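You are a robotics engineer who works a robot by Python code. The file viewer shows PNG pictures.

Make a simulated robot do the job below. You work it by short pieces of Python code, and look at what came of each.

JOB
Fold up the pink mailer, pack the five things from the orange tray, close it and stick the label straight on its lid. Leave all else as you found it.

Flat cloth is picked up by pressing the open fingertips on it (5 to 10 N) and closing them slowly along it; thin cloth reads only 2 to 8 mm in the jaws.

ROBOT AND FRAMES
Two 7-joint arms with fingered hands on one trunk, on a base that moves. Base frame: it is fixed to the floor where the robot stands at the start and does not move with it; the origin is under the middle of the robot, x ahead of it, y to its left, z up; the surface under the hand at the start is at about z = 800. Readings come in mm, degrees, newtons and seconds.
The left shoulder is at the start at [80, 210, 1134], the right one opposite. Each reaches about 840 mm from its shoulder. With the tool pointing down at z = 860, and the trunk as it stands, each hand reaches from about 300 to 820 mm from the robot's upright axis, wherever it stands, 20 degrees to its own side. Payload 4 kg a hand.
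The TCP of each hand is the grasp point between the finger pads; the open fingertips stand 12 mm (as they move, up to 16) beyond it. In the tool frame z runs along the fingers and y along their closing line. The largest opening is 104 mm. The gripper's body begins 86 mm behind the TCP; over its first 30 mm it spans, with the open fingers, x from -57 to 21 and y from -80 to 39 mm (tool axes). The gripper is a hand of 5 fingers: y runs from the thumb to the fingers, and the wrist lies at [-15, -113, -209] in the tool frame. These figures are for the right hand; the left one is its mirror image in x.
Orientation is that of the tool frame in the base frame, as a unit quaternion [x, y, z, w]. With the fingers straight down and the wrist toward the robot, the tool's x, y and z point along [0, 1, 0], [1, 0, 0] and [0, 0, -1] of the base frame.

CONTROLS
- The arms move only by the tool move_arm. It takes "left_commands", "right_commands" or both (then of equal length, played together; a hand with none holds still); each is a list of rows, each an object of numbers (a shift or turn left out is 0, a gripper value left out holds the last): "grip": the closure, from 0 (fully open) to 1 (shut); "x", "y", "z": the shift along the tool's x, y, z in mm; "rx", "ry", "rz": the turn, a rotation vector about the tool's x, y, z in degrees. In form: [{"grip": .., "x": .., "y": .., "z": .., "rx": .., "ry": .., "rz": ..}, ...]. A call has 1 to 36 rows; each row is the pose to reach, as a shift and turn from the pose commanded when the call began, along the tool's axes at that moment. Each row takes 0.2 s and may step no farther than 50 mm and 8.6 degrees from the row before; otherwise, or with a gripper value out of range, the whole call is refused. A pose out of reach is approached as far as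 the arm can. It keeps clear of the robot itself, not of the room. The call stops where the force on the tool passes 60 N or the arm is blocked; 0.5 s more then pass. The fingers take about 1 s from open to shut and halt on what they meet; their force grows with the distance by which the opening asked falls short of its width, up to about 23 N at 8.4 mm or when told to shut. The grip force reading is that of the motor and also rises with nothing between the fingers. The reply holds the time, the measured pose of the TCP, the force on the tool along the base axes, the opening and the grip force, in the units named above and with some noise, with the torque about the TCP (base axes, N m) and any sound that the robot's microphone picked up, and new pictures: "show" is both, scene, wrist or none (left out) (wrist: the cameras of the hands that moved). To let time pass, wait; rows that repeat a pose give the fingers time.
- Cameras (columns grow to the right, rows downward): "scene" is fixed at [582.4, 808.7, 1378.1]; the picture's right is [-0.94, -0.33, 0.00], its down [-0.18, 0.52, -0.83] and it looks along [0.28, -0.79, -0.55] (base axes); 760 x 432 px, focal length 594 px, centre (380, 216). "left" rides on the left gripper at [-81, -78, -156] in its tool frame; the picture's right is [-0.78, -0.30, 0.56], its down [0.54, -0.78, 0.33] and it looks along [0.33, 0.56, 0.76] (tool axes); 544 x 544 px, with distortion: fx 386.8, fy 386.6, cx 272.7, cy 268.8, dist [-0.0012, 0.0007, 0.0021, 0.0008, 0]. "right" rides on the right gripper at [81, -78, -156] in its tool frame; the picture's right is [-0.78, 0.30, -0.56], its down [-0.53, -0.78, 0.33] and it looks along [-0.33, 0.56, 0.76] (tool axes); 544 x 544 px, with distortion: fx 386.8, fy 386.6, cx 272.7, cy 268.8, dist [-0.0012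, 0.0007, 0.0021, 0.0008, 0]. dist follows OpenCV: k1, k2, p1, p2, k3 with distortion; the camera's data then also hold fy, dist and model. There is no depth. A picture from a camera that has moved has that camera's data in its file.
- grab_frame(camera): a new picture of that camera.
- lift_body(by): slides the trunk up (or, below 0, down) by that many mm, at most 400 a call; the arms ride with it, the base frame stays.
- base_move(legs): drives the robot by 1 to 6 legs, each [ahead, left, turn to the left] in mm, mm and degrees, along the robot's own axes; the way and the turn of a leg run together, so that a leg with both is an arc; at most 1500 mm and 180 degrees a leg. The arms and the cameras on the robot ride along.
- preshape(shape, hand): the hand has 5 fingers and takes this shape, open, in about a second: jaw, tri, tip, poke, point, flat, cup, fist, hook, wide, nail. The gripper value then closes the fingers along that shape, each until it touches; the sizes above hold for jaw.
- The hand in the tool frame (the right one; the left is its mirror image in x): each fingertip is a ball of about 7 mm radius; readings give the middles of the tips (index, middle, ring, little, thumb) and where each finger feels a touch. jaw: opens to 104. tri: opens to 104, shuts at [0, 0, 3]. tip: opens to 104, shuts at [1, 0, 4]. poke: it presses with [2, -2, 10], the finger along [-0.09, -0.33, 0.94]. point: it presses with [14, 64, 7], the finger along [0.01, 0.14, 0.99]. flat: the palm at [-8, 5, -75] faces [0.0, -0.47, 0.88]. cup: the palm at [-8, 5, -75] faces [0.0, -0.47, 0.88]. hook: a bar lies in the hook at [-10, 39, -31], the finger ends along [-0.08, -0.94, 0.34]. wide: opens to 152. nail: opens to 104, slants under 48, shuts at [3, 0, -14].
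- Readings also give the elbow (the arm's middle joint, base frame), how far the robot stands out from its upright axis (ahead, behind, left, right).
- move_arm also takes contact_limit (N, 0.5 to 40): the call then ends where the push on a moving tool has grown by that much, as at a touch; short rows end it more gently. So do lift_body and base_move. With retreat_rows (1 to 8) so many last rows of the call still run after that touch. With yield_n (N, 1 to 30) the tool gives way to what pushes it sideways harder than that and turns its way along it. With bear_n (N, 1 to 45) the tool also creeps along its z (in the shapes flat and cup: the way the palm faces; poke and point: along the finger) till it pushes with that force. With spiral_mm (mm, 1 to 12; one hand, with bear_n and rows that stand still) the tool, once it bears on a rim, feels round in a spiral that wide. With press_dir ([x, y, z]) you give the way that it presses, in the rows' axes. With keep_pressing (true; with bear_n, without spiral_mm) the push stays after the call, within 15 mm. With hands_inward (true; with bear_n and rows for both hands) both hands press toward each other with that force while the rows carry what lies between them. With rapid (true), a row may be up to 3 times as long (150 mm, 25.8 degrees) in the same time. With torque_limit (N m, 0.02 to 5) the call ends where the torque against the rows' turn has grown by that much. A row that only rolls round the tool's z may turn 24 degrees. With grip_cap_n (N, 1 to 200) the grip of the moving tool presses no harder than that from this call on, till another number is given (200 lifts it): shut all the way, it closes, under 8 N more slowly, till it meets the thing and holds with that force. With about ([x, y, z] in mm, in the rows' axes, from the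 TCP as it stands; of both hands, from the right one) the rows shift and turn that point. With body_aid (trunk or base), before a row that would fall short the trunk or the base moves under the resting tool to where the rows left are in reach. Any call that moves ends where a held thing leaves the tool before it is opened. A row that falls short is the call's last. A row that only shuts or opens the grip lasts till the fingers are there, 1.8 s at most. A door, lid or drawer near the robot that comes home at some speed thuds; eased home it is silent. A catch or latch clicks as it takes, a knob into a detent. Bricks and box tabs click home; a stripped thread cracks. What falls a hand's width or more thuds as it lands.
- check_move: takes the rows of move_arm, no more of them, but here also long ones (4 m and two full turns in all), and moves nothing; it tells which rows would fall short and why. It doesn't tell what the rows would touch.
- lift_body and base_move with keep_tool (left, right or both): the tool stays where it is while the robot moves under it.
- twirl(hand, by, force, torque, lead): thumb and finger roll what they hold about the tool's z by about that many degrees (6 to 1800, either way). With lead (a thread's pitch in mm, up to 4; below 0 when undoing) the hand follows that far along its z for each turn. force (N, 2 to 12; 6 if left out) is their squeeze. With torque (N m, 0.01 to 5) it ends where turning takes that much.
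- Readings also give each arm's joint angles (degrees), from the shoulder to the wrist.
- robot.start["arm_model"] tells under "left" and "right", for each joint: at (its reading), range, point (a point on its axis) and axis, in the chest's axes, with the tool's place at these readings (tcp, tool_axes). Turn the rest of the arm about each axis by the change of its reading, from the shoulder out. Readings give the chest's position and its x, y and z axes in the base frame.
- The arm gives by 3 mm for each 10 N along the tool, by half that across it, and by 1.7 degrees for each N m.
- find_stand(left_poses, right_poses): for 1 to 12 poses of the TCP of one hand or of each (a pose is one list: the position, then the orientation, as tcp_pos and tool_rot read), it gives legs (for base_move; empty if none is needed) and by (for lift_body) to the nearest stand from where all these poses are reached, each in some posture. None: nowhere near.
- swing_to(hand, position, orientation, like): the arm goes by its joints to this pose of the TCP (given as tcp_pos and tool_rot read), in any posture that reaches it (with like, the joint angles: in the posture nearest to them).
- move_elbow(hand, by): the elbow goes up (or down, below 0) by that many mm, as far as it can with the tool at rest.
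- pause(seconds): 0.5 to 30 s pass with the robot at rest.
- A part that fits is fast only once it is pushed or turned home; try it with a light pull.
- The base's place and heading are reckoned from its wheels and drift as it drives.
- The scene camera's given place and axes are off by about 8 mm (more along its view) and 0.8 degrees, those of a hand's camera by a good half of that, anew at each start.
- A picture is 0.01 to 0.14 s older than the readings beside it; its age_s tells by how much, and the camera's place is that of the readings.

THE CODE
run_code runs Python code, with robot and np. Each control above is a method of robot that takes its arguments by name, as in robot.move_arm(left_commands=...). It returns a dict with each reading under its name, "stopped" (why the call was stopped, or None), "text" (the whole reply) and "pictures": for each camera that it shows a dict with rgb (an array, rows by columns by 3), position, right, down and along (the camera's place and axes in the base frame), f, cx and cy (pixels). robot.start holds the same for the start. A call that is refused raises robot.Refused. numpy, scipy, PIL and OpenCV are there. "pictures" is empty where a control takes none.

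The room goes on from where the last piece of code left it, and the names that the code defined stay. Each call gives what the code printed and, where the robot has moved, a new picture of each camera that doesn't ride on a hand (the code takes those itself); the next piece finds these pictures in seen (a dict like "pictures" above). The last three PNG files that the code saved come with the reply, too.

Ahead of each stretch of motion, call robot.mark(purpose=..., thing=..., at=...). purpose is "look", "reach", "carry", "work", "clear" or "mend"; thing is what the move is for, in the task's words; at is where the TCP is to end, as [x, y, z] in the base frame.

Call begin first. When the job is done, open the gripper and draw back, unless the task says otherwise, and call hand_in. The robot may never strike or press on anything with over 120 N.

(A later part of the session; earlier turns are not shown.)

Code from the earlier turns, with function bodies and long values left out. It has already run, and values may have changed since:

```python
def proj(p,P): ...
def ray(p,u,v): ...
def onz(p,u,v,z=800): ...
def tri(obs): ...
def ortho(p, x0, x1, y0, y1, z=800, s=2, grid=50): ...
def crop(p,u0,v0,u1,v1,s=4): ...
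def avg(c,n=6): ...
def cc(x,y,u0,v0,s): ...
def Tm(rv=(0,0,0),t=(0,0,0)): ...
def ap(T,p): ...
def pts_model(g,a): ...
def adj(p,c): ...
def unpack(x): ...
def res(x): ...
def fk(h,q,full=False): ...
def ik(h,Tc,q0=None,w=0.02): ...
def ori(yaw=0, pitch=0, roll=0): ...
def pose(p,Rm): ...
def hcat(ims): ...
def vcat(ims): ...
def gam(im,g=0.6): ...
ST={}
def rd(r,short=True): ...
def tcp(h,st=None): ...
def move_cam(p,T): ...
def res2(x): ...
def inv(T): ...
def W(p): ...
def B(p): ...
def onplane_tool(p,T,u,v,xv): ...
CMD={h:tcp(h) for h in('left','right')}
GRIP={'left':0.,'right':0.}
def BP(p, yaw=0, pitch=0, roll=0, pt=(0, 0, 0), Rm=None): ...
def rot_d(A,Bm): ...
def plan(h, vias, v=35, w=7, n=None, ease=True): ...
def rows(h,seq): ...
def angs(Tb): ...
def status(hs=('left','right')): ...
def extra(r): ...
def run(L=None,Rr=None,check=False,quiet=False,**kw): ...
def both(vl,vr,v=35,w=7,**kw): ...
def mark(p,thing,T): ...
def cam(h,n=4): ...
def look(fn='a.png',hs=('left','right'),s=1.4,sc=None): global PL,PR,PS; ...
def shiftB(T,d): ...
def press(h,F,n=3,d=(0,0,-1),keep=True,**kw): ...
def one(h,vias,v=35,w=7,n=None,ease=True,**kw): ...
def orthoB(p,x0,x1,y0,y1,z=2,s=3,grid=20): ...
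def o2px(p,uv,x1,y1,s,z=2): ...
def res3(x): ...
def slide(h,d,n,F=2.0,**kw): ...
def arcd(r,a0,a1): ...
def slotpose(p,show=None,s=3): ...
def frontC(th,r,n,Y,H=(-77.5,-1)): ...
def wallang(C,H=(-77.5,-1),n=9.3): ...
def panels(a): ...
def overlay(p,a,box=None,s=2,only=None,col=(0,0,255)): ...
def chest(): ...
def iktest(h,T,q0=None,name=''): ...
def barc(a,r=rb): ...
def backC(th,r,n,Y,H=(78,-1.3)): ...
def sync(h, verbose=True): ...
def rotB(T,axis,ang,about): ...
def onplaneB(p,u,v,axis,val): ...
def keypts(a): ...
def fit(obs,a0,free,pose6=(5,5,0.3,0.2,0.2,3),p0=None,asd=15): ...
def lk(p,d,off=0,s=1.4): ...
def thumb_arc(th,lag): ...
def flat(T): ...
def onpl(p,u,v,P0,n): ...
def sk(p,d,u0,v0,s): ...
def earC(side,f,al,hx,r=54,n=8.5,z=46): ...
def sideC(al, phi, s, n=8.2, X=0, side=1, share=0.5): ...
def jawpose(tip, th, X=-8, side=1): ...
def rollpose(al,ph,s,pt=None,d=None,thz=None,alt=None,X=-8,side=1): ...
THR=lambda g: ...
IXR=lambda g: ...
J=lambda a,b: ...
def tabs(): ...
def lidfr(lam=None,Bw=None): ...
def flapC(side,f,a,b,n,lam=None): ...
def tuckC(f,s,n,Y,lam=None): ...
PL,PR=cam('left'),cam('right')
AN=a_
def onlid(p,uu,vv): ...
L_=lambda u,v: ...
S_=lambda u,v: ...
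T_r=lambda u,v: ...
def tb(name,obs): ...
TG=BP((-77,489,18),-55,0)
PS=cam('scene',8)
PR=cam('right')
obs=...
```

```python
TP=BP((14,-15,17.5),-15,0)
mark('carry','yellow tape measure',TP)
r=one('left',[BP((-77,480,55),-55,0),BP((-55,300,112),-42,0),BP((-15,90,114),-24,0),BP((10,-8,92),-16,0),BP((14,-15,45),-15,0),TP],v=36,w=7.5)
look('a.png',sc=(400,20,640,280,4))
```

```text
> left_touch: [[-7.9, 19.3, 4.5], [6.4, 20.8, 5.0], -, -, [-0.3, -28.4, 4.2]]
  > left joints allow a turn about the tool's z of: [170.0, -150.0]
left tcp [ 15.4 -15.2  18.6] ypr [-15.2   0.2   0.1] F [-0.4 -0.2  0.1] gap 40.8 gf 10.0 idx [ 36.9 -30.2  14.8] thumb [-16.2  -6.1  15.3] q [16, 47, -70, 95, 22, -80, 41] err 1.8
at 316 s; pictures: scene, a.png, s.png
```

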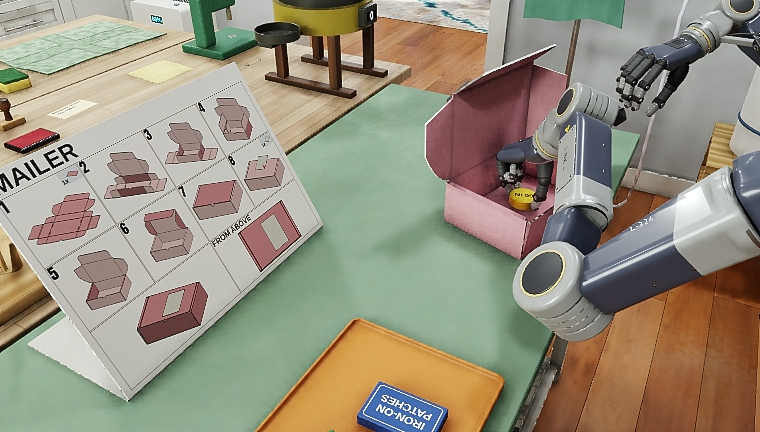

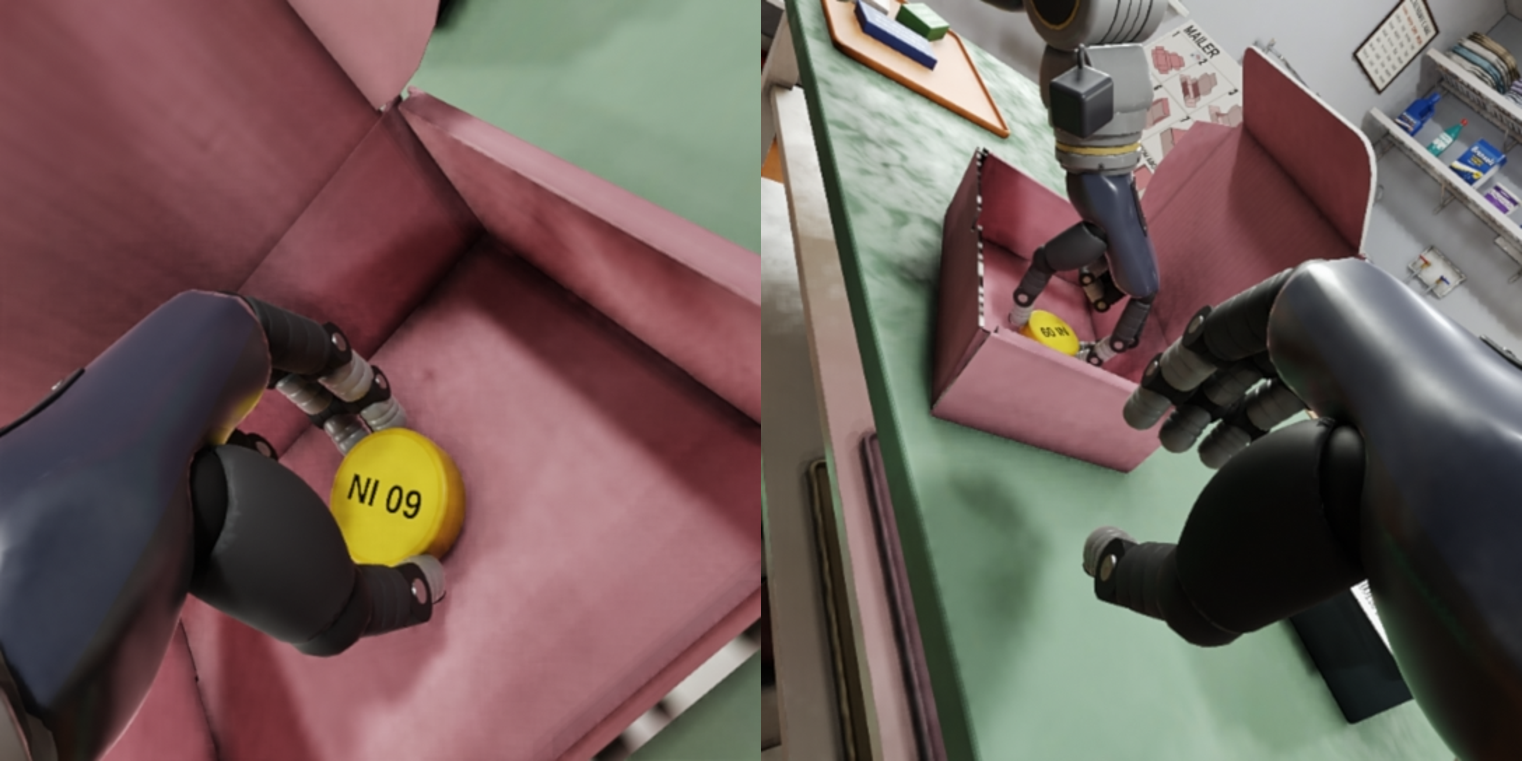

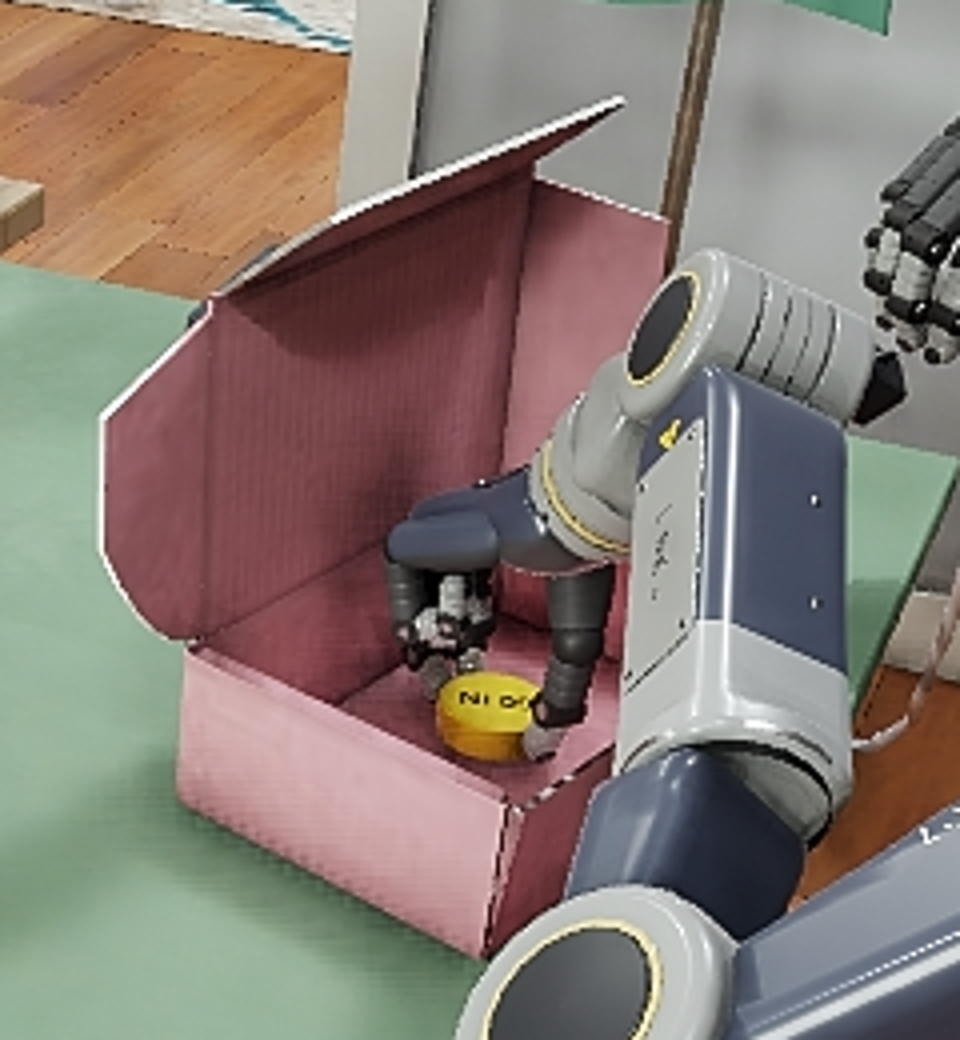

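```python
def release_and_go(vias,gopen,dz=-2,v=40,w=7.5,**kw):
    T0=shiftB(CMD['left'],(0,0,dz)); g0=GRIP['left']
    s=[(T0,g0),(T0,gopen),(T0,gopen)]
    C0=CMD['left']; CMD['left']=T0; GRIP['left']=gopen
    s+=plan('left',vias,v=v,w=w); CMD['left']=C0; GRIP['left']=g0
    return run(s,None,grip_cap_n=200,**kw)
TG=BP((-164.2,470.2,18),18.4,0)
mark('reach','blue box of patches in the orange tray',TG)
r=release_and_go([(BP((12,-14,55),-15,0),0.48),(BP((0,15,108),-13,0),0.48),(BP((-60,200,112),-3,0),0.25),(BP((-155,445,85),16,0),0.0),(BP((-164.2,470.2,50),18.4,0),0.0)],0.48)
look('a.png',sc=(400,20,640,280,4)); PL2=PL
orthoB(PL,-320,-60,400,680,z=21.3,s=3.5,grid=20).save('b.png')
```

```text
> left joints allow a turn about the tool's z of: [180.0, -80.0]
left tcp [-165.9  469.9   49.2] ypr [18.4  0.  -0.2] F [-0.5  0.2  0.1] gap 99.8 gf 0.1 idx [-108.5  479.5   45.7] thumb [-222.7  450.6   46.5] q [93, 29, -47, 109, 39, -92, -17] err 1.9
at 321 s; pictures: scene, a.png, s.png, b.png
```

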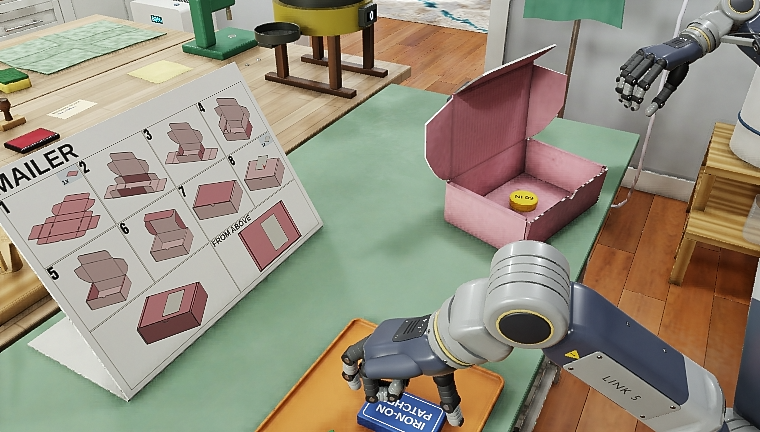

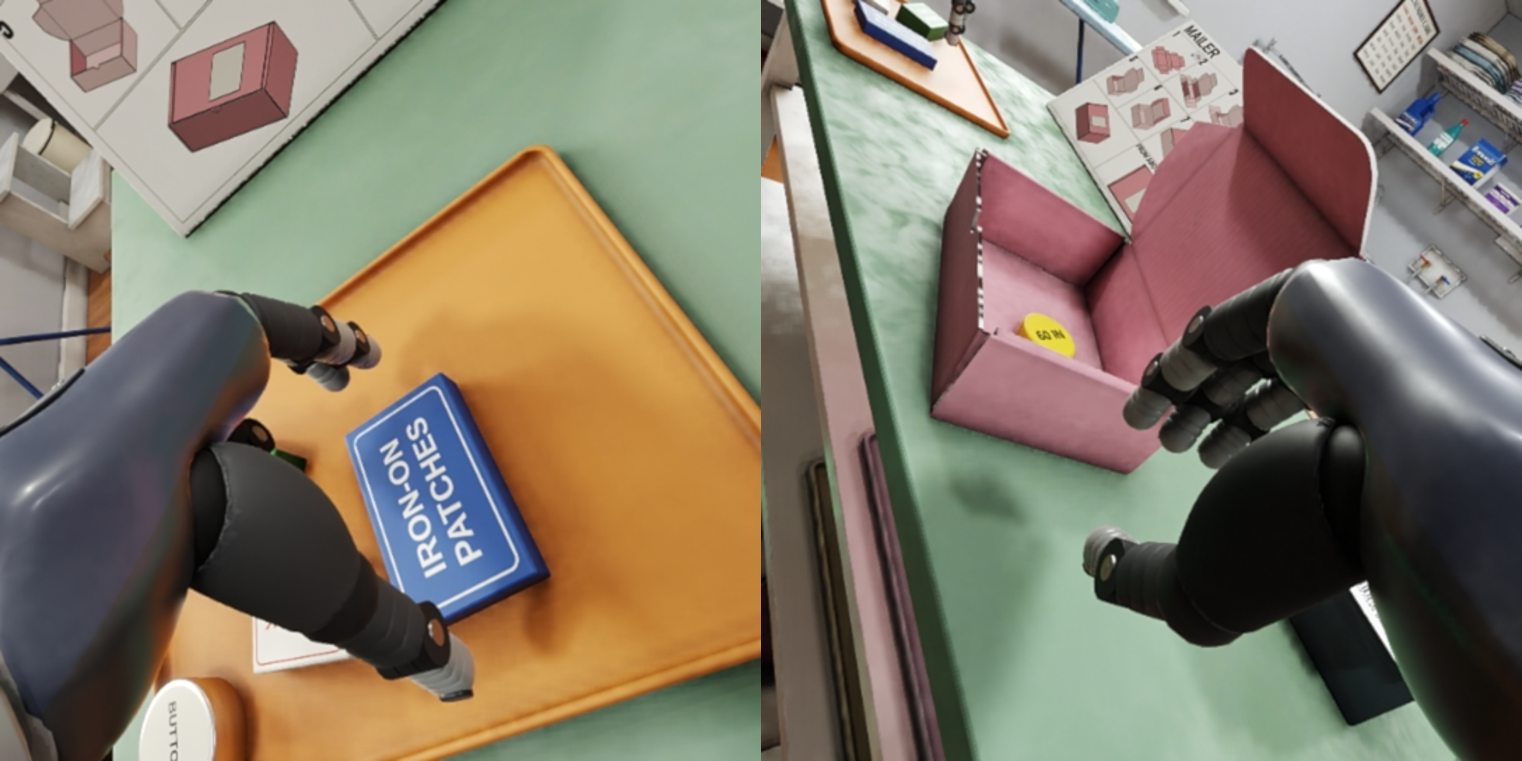

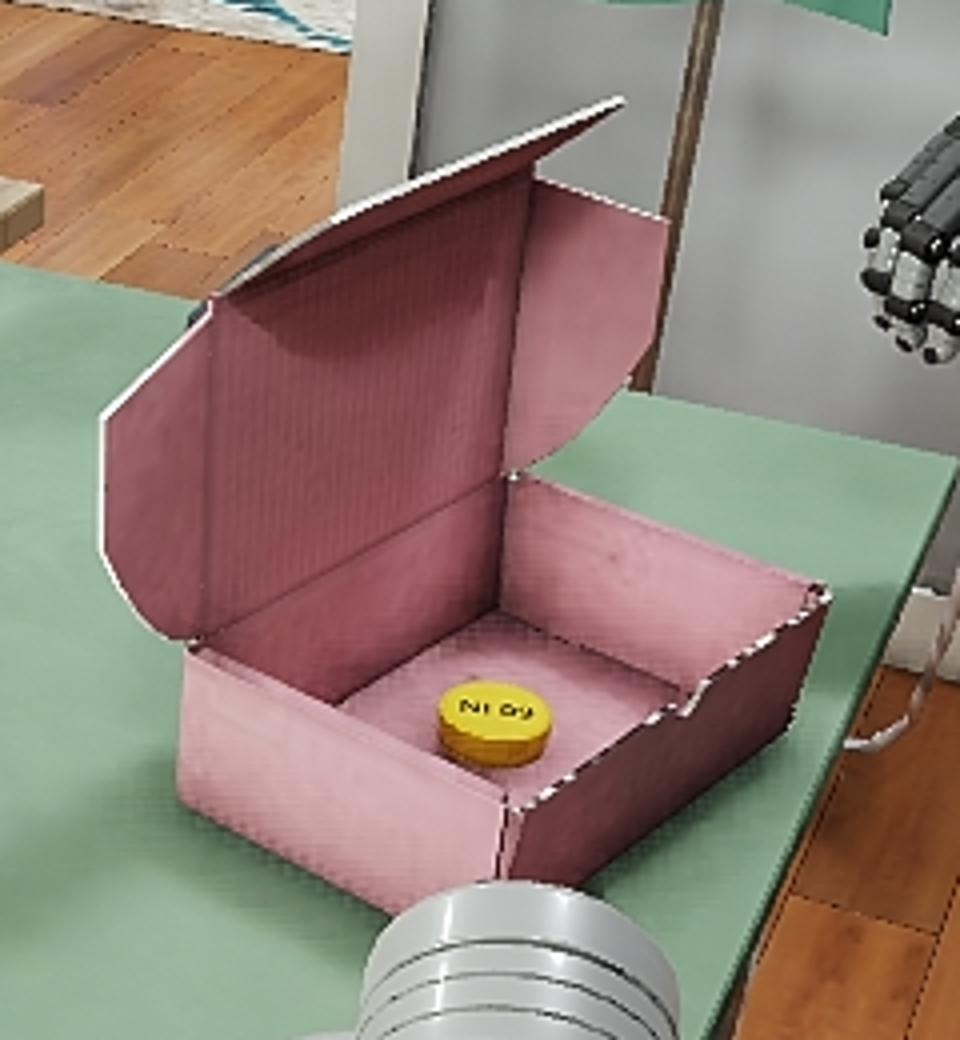

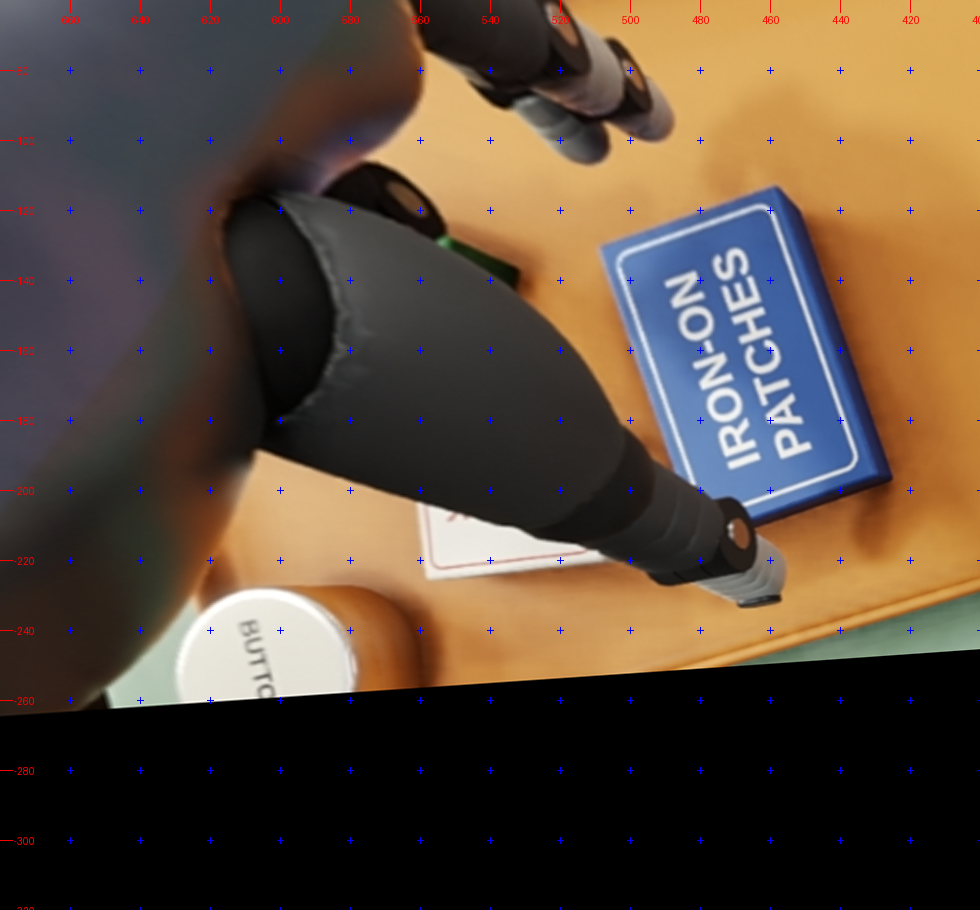

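```python
import inspect
status()
look('a.png',('left','right'))
```

```text
left tcp [-165.9  469.9   49.2] ypr [18.4  0.  -0.2] F [-0.5  0.2  0.1] gap 99.8 gf 0.1 idx [-108.5  479.5   45.7] thumb [-222.7  450.6   46.5] q [93, 29, -47, 109, 39, -92, -17] err 1.9
right tcp [ -58.1 -252.1  138.6] ypr [71.8 25.1  0.4] F [0.6 0.3 0.6] gap 36.6 gf 0.1 idx [ -56.8 -227.   145.8] thumb [ -65.  -274.1  126.6] q [86, 48, -62, 103, 106, -89, -56] err 3.7
at 321 s; pictures: a.png
```

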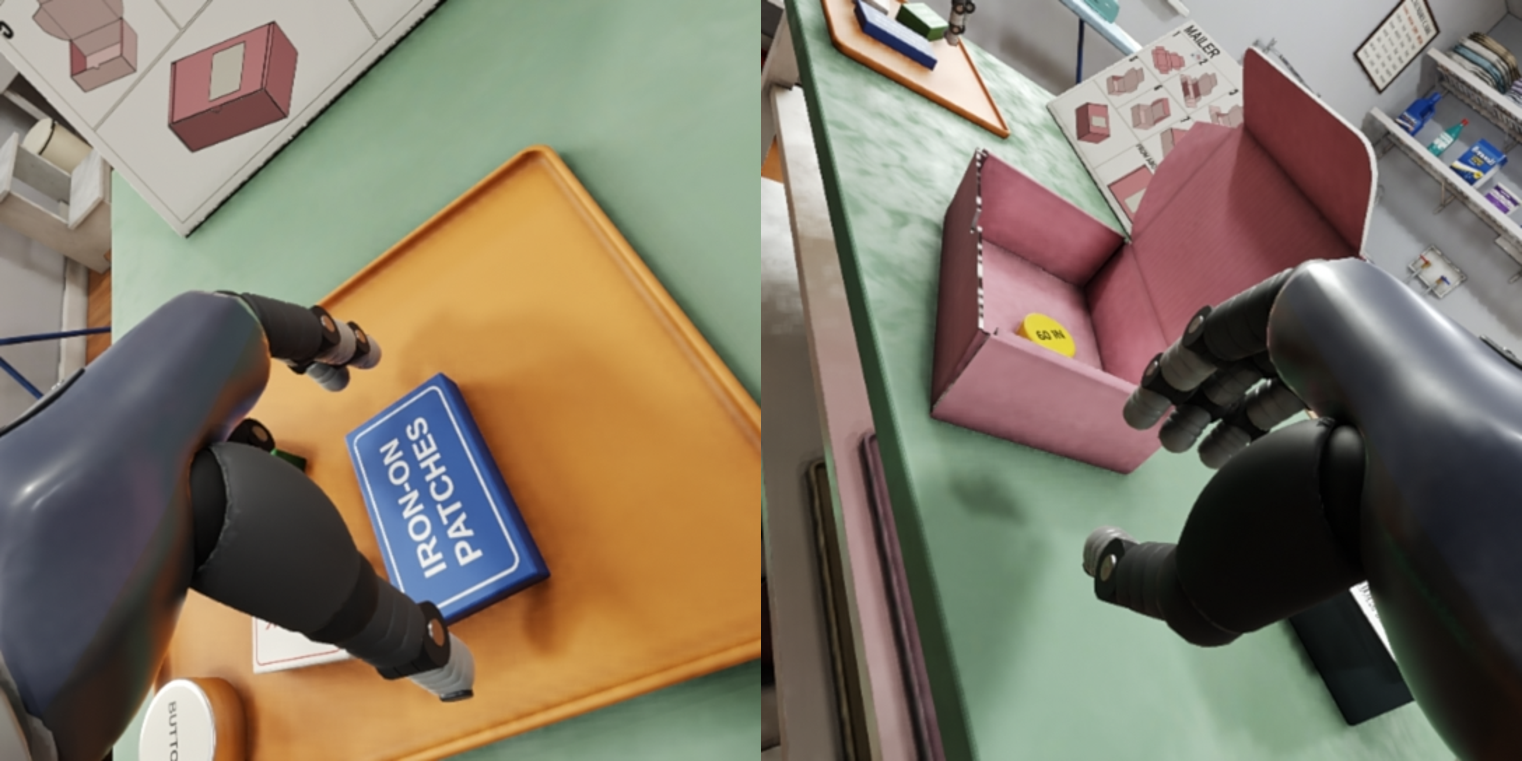

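```python
print(B(TG[:3,3]))
mark('reach','blue box of iron-on patches',TG)
one('left',[TG],v=16,contact_limit=8)
```

```text
[-164.2  470.2   18. ]
  > left joints allow a turn about the tool's z of: [180.0, -90.0]
left tcp [-165.2  472.1   16.8] ypr [18.6  0.  -0.2] F [-0.1 -0.9 -0.1] gap 99.8 gf 0.1 idx [-107.9  481.9   13.3] thumb [-222.   452.6   14.1] q [92, 23, -44, 107, 35, -89, -23] err 2.5
at 323 s; pictures: scene
```

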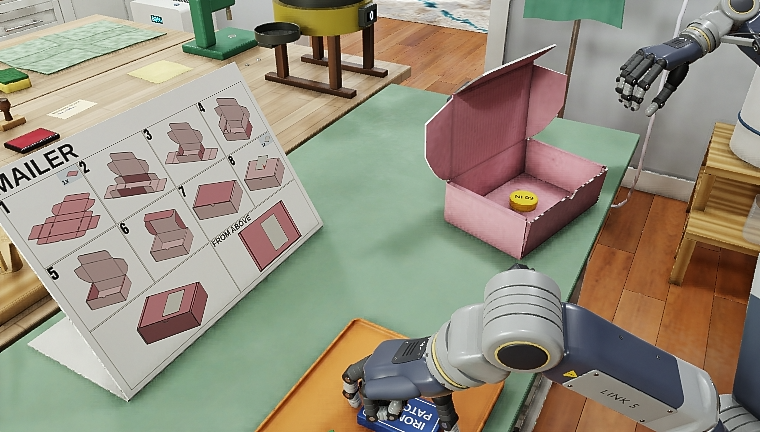

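```python
r=run([(TG,1.0)]*2,None,grip_cap_n=10)
print(r['text'][:1500])
look('a.png',('left',))
```

```text
> left_mean force: [0.03, 0.02, 0.1]
  > left_touch: [[-9.3, 43.6, 1.4], [7.9, 44.4, 4.1], -, -, [-0.2, -45.1, 1.0]]
  > right_mean force: [0.02, -0.05, -0.04]
  > left joints allow a turn about the tool's z of: [180.0, -90.0]
left tcp [-165.1  471.7   16.5] ypr [18.6  0.  -0.2] F [-0.8 -0.1 -0.5] gap 84.1 gf 10.0 idx [-115.9  478.6   12.6] thumb [-211.9  455.8   12.9] q [92, 23, -44, 107, 35, -89, -23] err 2.3
time: 324.6
left_tcp_pos: [696.9, 397.6, 818.6]
left_tool_rot: [0.758, 0.652, -0.001, 0.001]
left_force: [-0.7, 0.3, -0.5]
left_mean force: [0.03, 0.02, 0.1]
left_ft_torque: [0.0, -0.02, 0.03]
left_finger_gap: 84.1
left_grasp_force: 10.0
left_shape: tri
left_fingertips: [[-9.1, 48.8, 3.9], [7.9, 49.5, 4.6], [24.7, -6.3, -64.1], [36.3, -7.5, -69.3], [-0.1, -49.4, 3.6]]
left_touch: [[-9.3, 43.6, 1.4], [7.9, 44.4, 4.1], -, -, [-0.2, -45.1, 1.0]]
left_joint angles: [91.7, 22.9, -43.9, 106.8, 35.0, -88.6, -22.9]
left_elbow: [353.5, 354.1, 852.3]
right_tcp_pos: [461.5, -295.2, 940.5]
right_tool_rot: [0.377, 0.901, 0.202, 0.081]
right_force: [0.2, 0.5, 0.4]
right_mean force: [0.02, -0.05, -0.04]
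right_ft_torque: [0.02, 0.04, 0.04]
right_finger_gap: 36.6
right_grasp_force: 0.2
right_shape: jaw
right_fingertips: [[6.6, 25.0, 3.8], [-10.8, 25.2, 3.9], [-26.7, 25.8, -0.2], [-42.7, 28.1, -12.7], [-0.4, -26.0, 1.1]]
right_joint angles: [86.4, 48.0, -62.1, 102.6, 105.6, -89.1, -55.9]
right_elbow: [98.7, -337.8, 928.2]
left joints allow a turn about the tool's z of: [180.0, -90.0]
trunk travel left (down, up): [-509.0, 331.0]
robot x, y, heading: [181.5, 86.0, -20.9]
stands out: [459.0, 270.0, 540.0, 498.0]
chest position: [183.5, 87.3, 1133.7]
chest axes: [[0.9332, -0.3593, -0.0014], [0.3593, 0.9332, 0.0001], [0.0013, -0.0006, 1.0]]
at 325 s; pictures: scene, a.png
```

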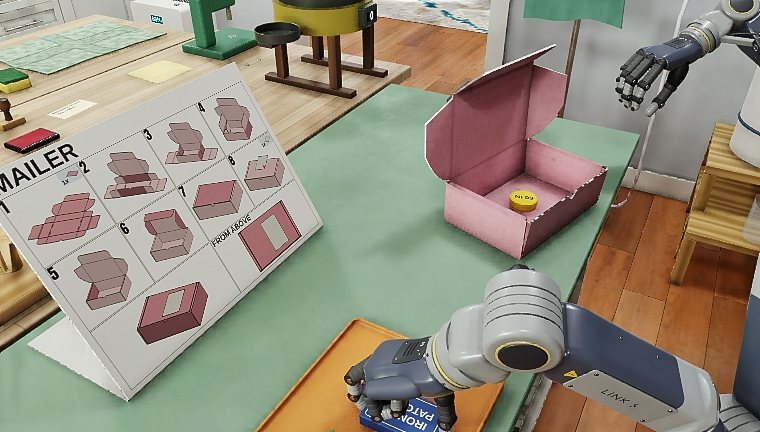

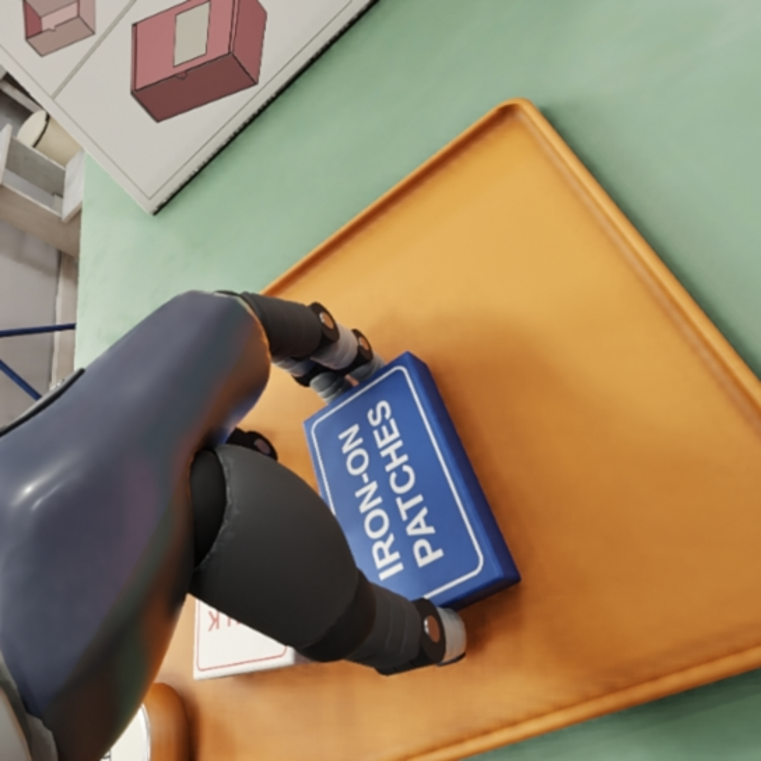

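```python
TP=BP((-3,-72,17),0,0)
mark('carry','blue box of iron-on patches',TP)
vias=[shiftB(TG,(0,0,35)),BP((-135,400,105),15,0),BP((-40,170,120),6,0),BP((-8,-30,112),0,0),BP((-3,-70,75),0,0),BP((-3,-72,36),0,0)]
s=plan('left',vias,v=38)
r=run(s,None,check=True)
```

```text
CHECK 20 every row is in reach
left fingertips at the last pose, as now bent (base frame): [[632.0, -190.0, 834.0], [640.0, -175.0, 834.0], [599.0, -135.0, 902.0], [603.0, -125.0, 907.0], [548.0, -137.0, 835.0]]
at 325 s; pictures: scene
```

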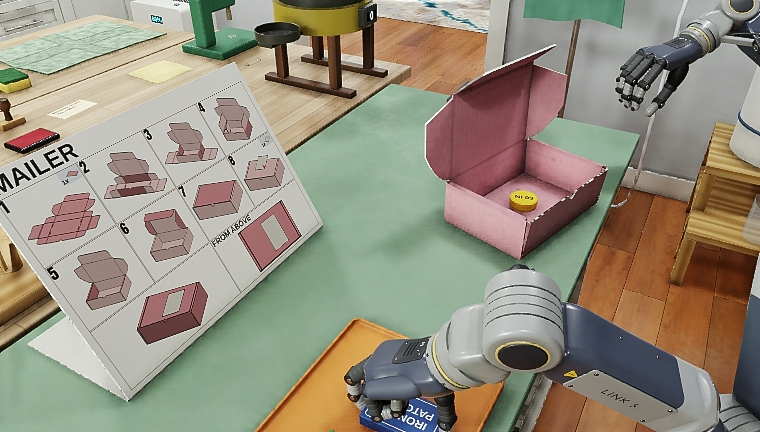

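```python
for uv in [(409,352),(305,421),(503,582)]:
    p=onplaneB(PL,uv[0]/1.4-0.5,uv[1]/1.4-0.5,2,21); print(p, ap(inv(tcp('left')),[W(p)])[0])
vias=[shiftB(TG,(0,0,35)),BP((-135,400,105),15,0),BP((-40,170,120),6,0),BP((-8,-30,112),0,0),BP((-3,-70,80),0,0),BP((-3,-72,45),0,0)]
one('left',vias,v=38)
look('a.png')
```

```text
[-117.6  454.5   21. ] [-31.4  39.6  -4.4]
[-133.3  504.8   21. ] [21.3 40.7 -4.6]
[-200.   428.4   21. ] [-29.9 -46.9  -4.4]
  > left_touch: [[-8.3, 45.4, 2.0], [9.5, 45.0, 3.8], -, -, [0.0, -45.4, 1.3]]
  > left joints allow a turn about the tool's z of: [170.0, -40.0]
left tcp [ -4.1 -72.1  45.3] ypr [-0.1  0.1 -0.3] F [ 0.7 -0.2  0.3] gap 83.6 gf 10.4 idx [ 44.5 -80.1  41.3] thumb [-53.5 -72.1  41.6] q [-3, 50, -62, 91, 12, -95, 61] err 1.1
at 330 s; pictures: scene, a.png
```

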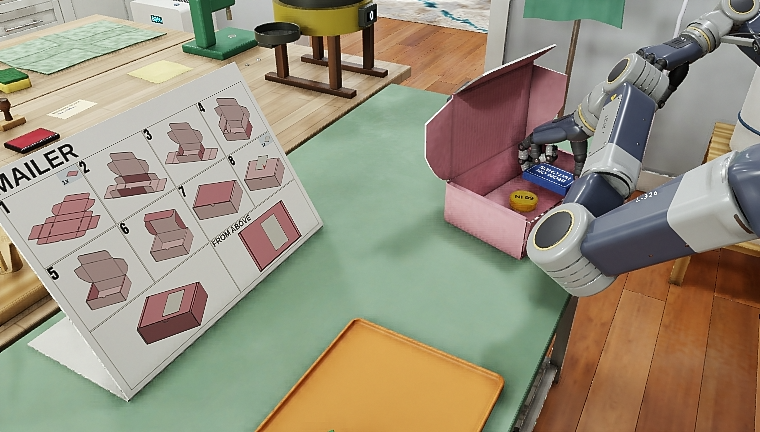

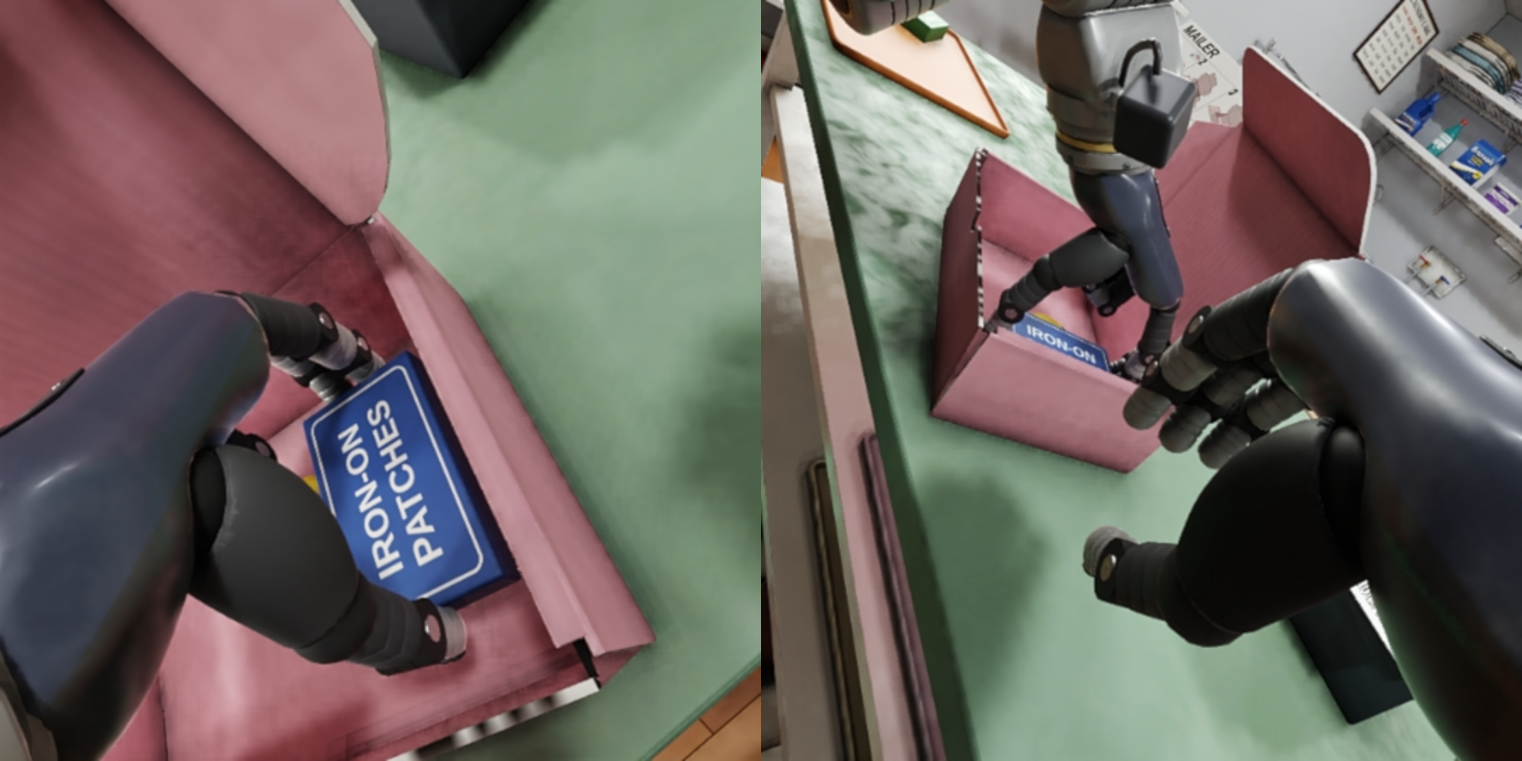

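```python
TP=BP((-1,-68,16.5),0,0)
mark('carry','blue box of iron-on patches',TP)
r=one('left',[BP((-1,-68,32),0,0),TP],v=14,contact_limit=4)
if r['stopped']: sync('left')
```

```text
> left_touch: [[-8.3, 45.3, 1.5], [9.1, 44.4, 4.2], -, -, [0.1, -45.7, 1.5]]
  > left joints allow a turn about the tool's z of: [170.0, -50.0]
left tcp [ -1.7 -68.2  17. ] ypr [-0.3  0.1 -0.3] F [ 0.1 -0.2  0.3] gap 83.2 gf 10.1 idx [ 46.9 -76.3  13. ] thumb [-51.1 -68.1  13.3] q [-2, 46, -64, 90, 10, -91, 61] err 0.9
at 331 s; pictures: scene
```

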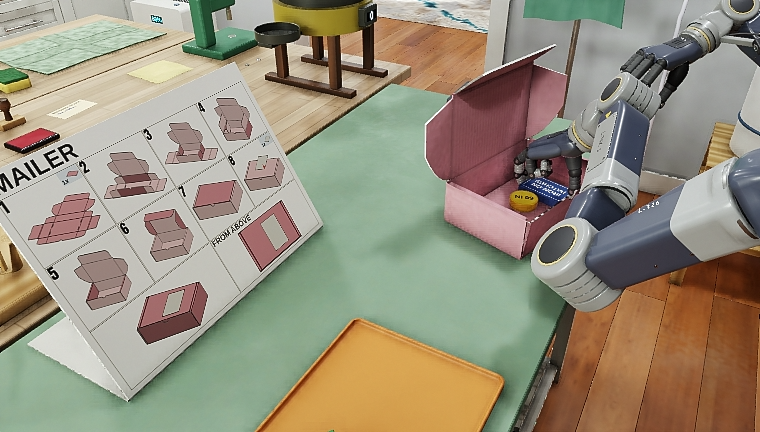

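```python
TA=BP((-142,592,72),-17,0)
mark('reach','green box',TA)
vias=[(BP((-2,-66,70),0,0),0.06),(BP((-10,-30,112),0,0),0.1),(BP((-45,170,122),-3,0),0.2),(BP((-125,500,105),-14,0),0.25),(TA,0.25)]
release_and_go(vias,0.06,dz=-1.5,v=42)
look('a.png')
```

```text
> left joints allow a turn about the tool's z of: [60.0, -140.0]
left tcp [-143.1  592.8   70.9] ypr [-16.7   0.3  -0.1] F [ 0.  -0.2 -0.4] gap 79.3 gf 0.0 idx [-102.8  570.9   67.9] thumb [-187.3  606.1   67.2] q [79, 58, -33, 61, 65, -96, -63] err 1.7
at 338 s; pictures: scene, a.png
```

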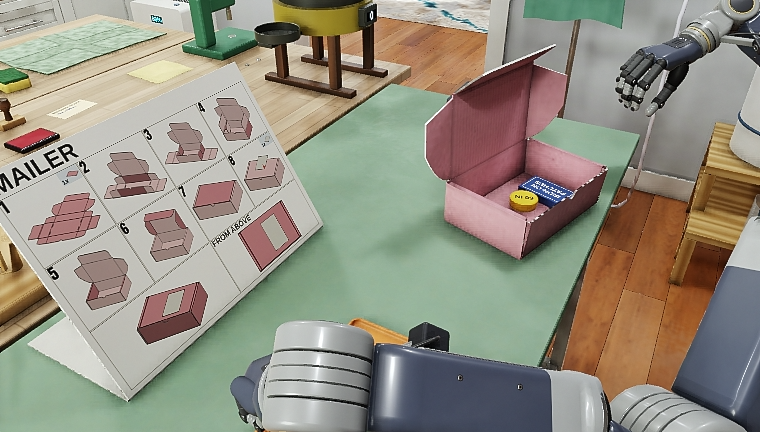

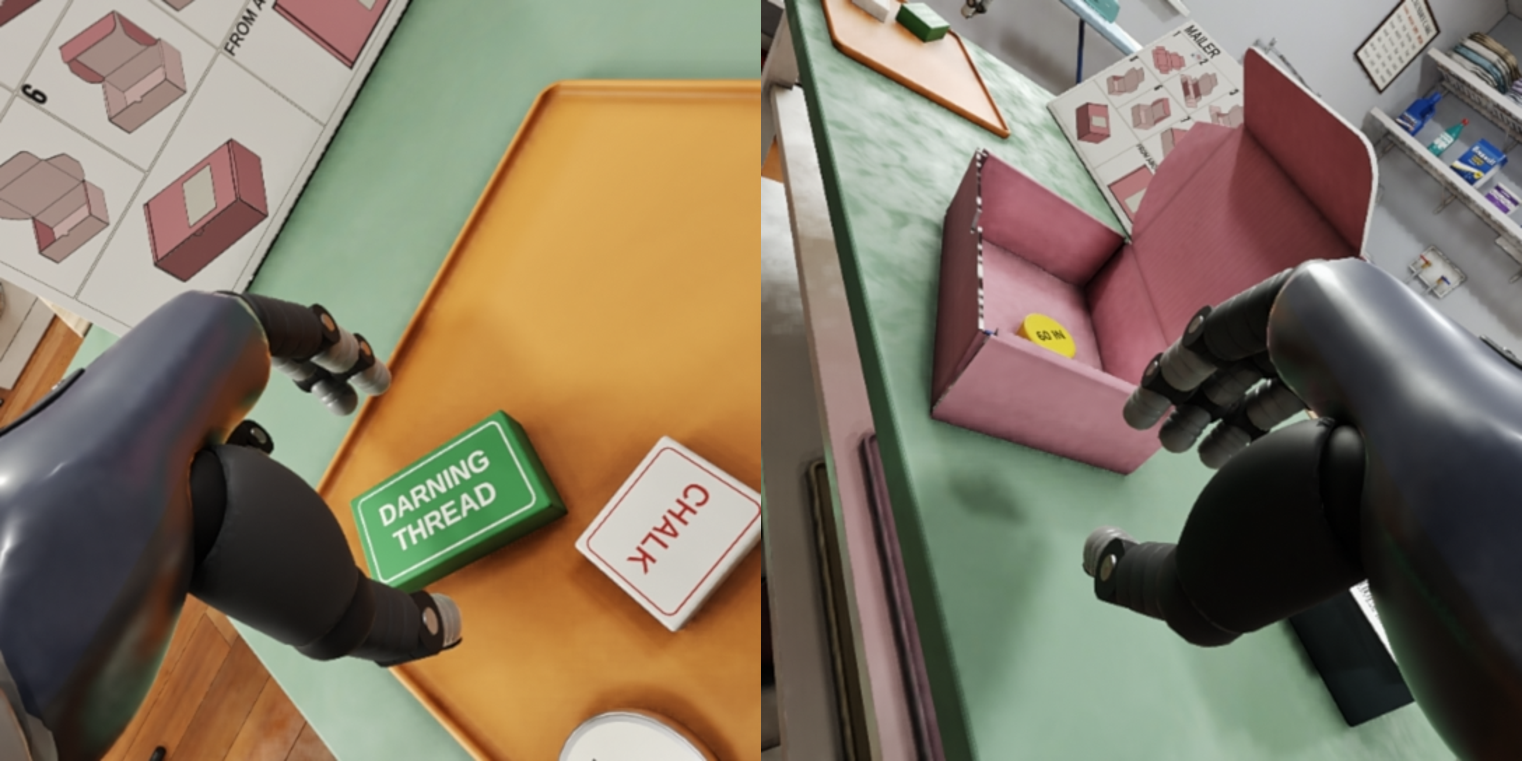

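```python
PG=PL
def q(x,y,s=1.4): return (x/s-0.5,y/s-0.5)
b1=onplaneB(PL,*q(567,512),2,3); print('bottom corner',b1)
for z in (22,25,28,31):
    print(z,[onplaneB(PL,*q(*uv),2,z).round(1) for uv in [(501,409),(553,503),(350,503)]])
for z in (21,):
    print('white',z,[onplaneB(PL,*q(*uv),2,z).round(1) for uv in [(665,435),(575,544),(674,631)]])
a=orthoB(PL,-290,-60,480,680,z=26,s=4,grid=20); a.save('a.png')
crop(PL,230,270,544,544,3).save('b.png')
```

```text
bottom corner [-171.4  559.3    3. ]
22 [array([-127.8,  546.9,   22. ]), array([-171.2,  558.8,   22. ]), array([-104.3,  629.1,   22. ])]
25 [array([-129.4,  546.7,   25. ]), array([-172.2,  558.4,   25. ]), array([-106.3,  627.8,   25. ])]
28 [array([-131. ,  546.5,   28. ]), array([-173.2,  558.1,   28. ]), array([-108.2,  626.4,   28. ])]
31 [array([-132.6,  546.4,   31. ]), array([-174.2,  557.8,   31. ]), array([-110.2,  625.1,   31. ])]
white 21 [array([-181.5,  512.9,   21. ]), array([-186.9,  563.5,   21. ]), array([-225.9,  559.3,   21. ])]
at 338 s; pictures: a.png, b.png
```

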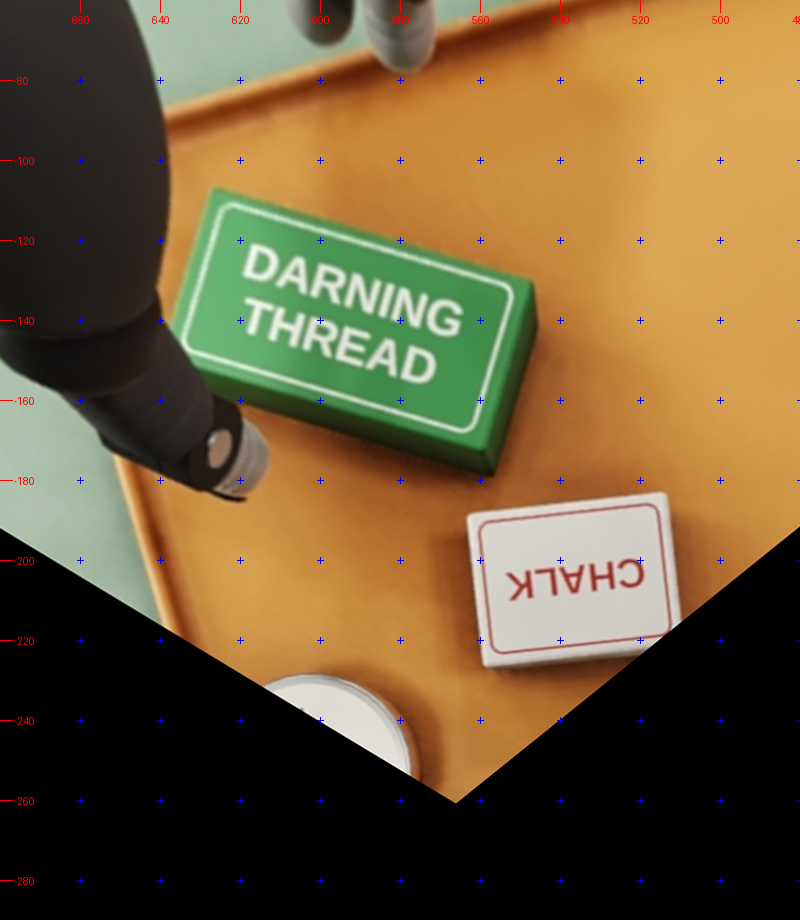

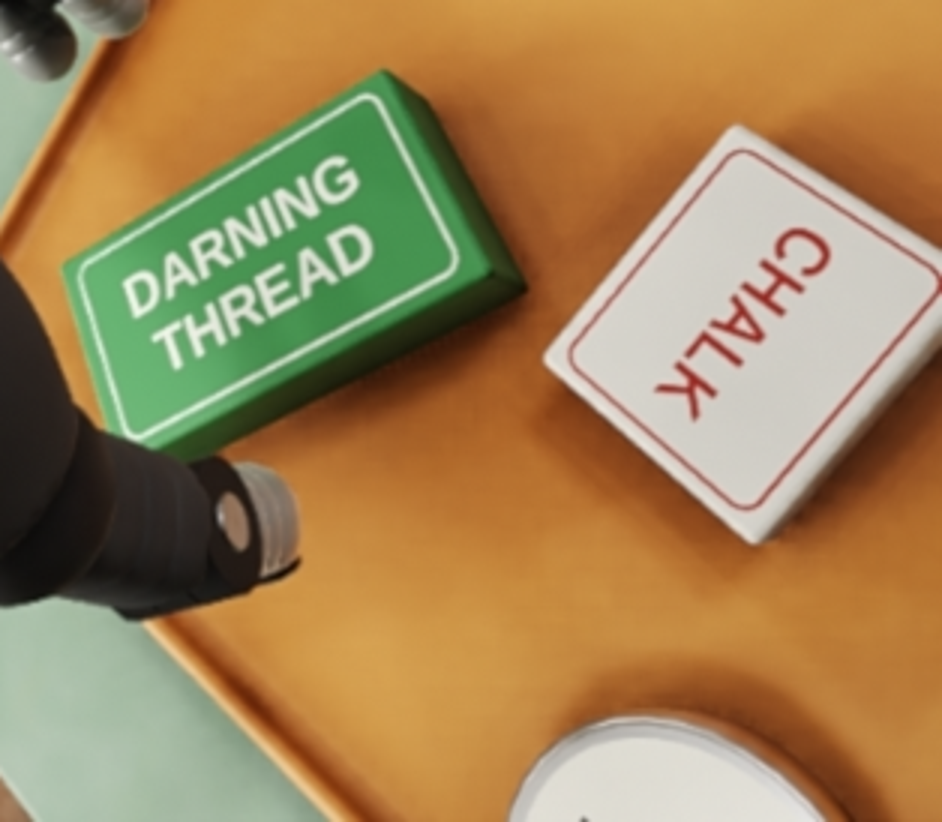

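```python
TG=BP((-137,593,17.5),-16,0)
mark('reach','green box',TG)
r=one('left',[(BP((-137,593,45),-16,0),0.35),(TG,0.35)],v=20,contact_limit=8)
if not r['stopped']:
    r=run([(TG,1.0)]*2,None,grip_cap_n=10)
look('a.png',('left',))
```

```text
> left joints allow a turn about the tool's z of: [50.0, -210.0]
left tcp [-136.   592.1   15.3] ypr [-16.2   0.1  -0.3] F [ 1.1 -0.9 -0.3] gap 69.4 gf 0.0 idx [-98.9 571.8  10.9] thumb [-175.5  603.7   10.9] q [79, 53, -36, 58, 64, -90, -67] err 2.6
  > left_mean force: [0.15, -0.06, -0.02]
  > left_touch: [[-7.7, 19.2, 3.6], [8.8, 19.1, 3.8], -, -, [-0.3, -26.1, 3.2]]
  > right_mean force: [-0.08, -0.14, -0.09]
  > left joints allow a turn about the tool's z of: [50.0, -210.0]
left tcp [-136.1  592.2   15.5] ypr [-16.2   0.2  -0.2] F [0.6 0.6 0.8] gap 37.5 gf 10.1 idx [-115.2  577.8   11.3] thumb [-166.1  600.9   13. ] q [79, 53, -36, 58, 64, -90, -67] err 2.3
at 342 s; pictures: scene, a.png
```

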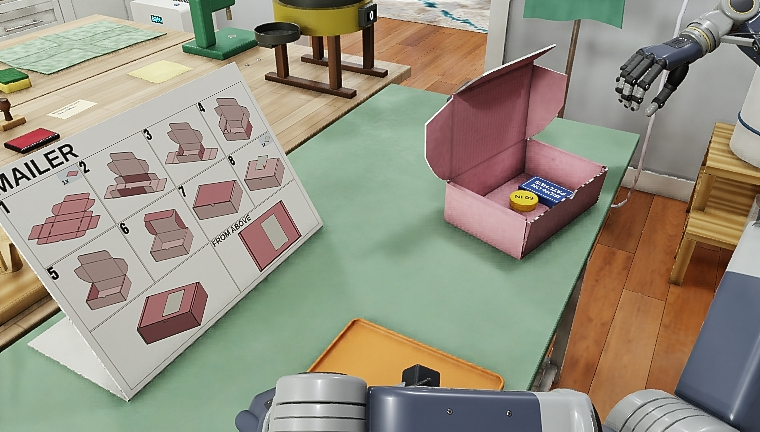

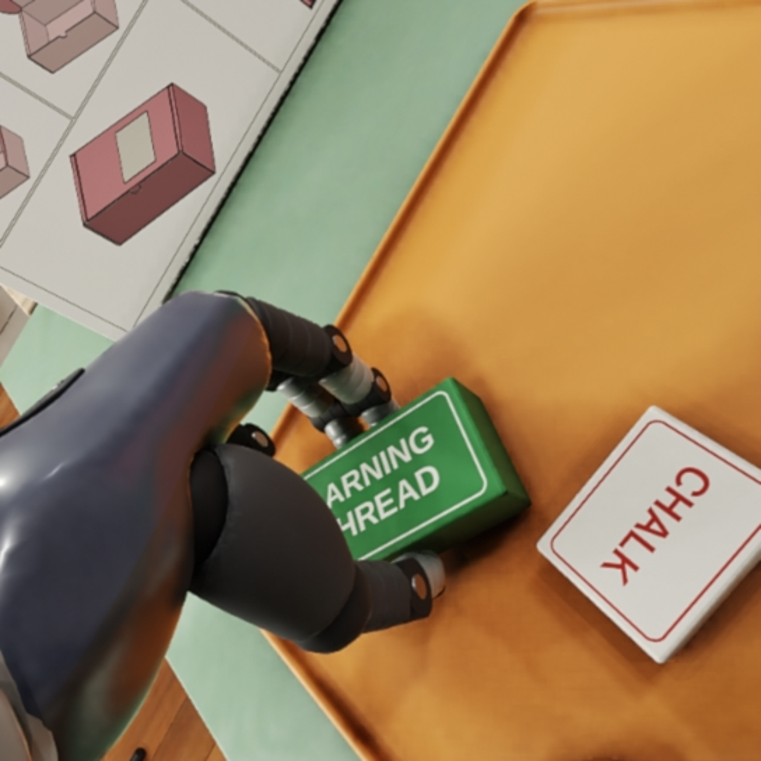

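```python
Ti=inv(tcp('left'))
for uv in [(452,377),(510,493)]:
    p=onplaneB(PL,*q(*uv),2,22.5); print(p, ap(Ti,[W(p)])[0])
TP=BP((21,54,15.5),0,0)
mark('carry','green box',TP)
vias=[shiftB(TG,(0,0,40)),BP((-115,500,105),-14,0),BP((-25,190,122),-3,0),BP((8,70,112),0,0),BP((18,50,80),0,0),BP((20,50,48),0,0)]
one('left',vias,v=40)
look('a.png')
```

```text
[-127.7  547.4   22.5] [-40.6  20.6  -6.8]
[-171.4  559.4   22.5] [-41.4 -24.7  -6.9]
  > left_touch: [[-9.0, 17.8, 4.5], [9.0, 18.4, 4.4], -, -, [-0.3, -26.1, 2.9]]
  > left joints allow a turn about the tool's z of: [200.0, -130.0]
left tcp [18.3 48.6 46.7] ypr [ 0.1 -0.1 -0.1] F [-0.7 -0.5 -1. ] gap 36.4 gf 10.5 idx [41.8 39.8 42.9] thumb [-12.8  48.9  43.7] q [18, 44, -62, 100, 15, -91, 44] err 2.6
at 347 s; pictures: scene, a.png
```

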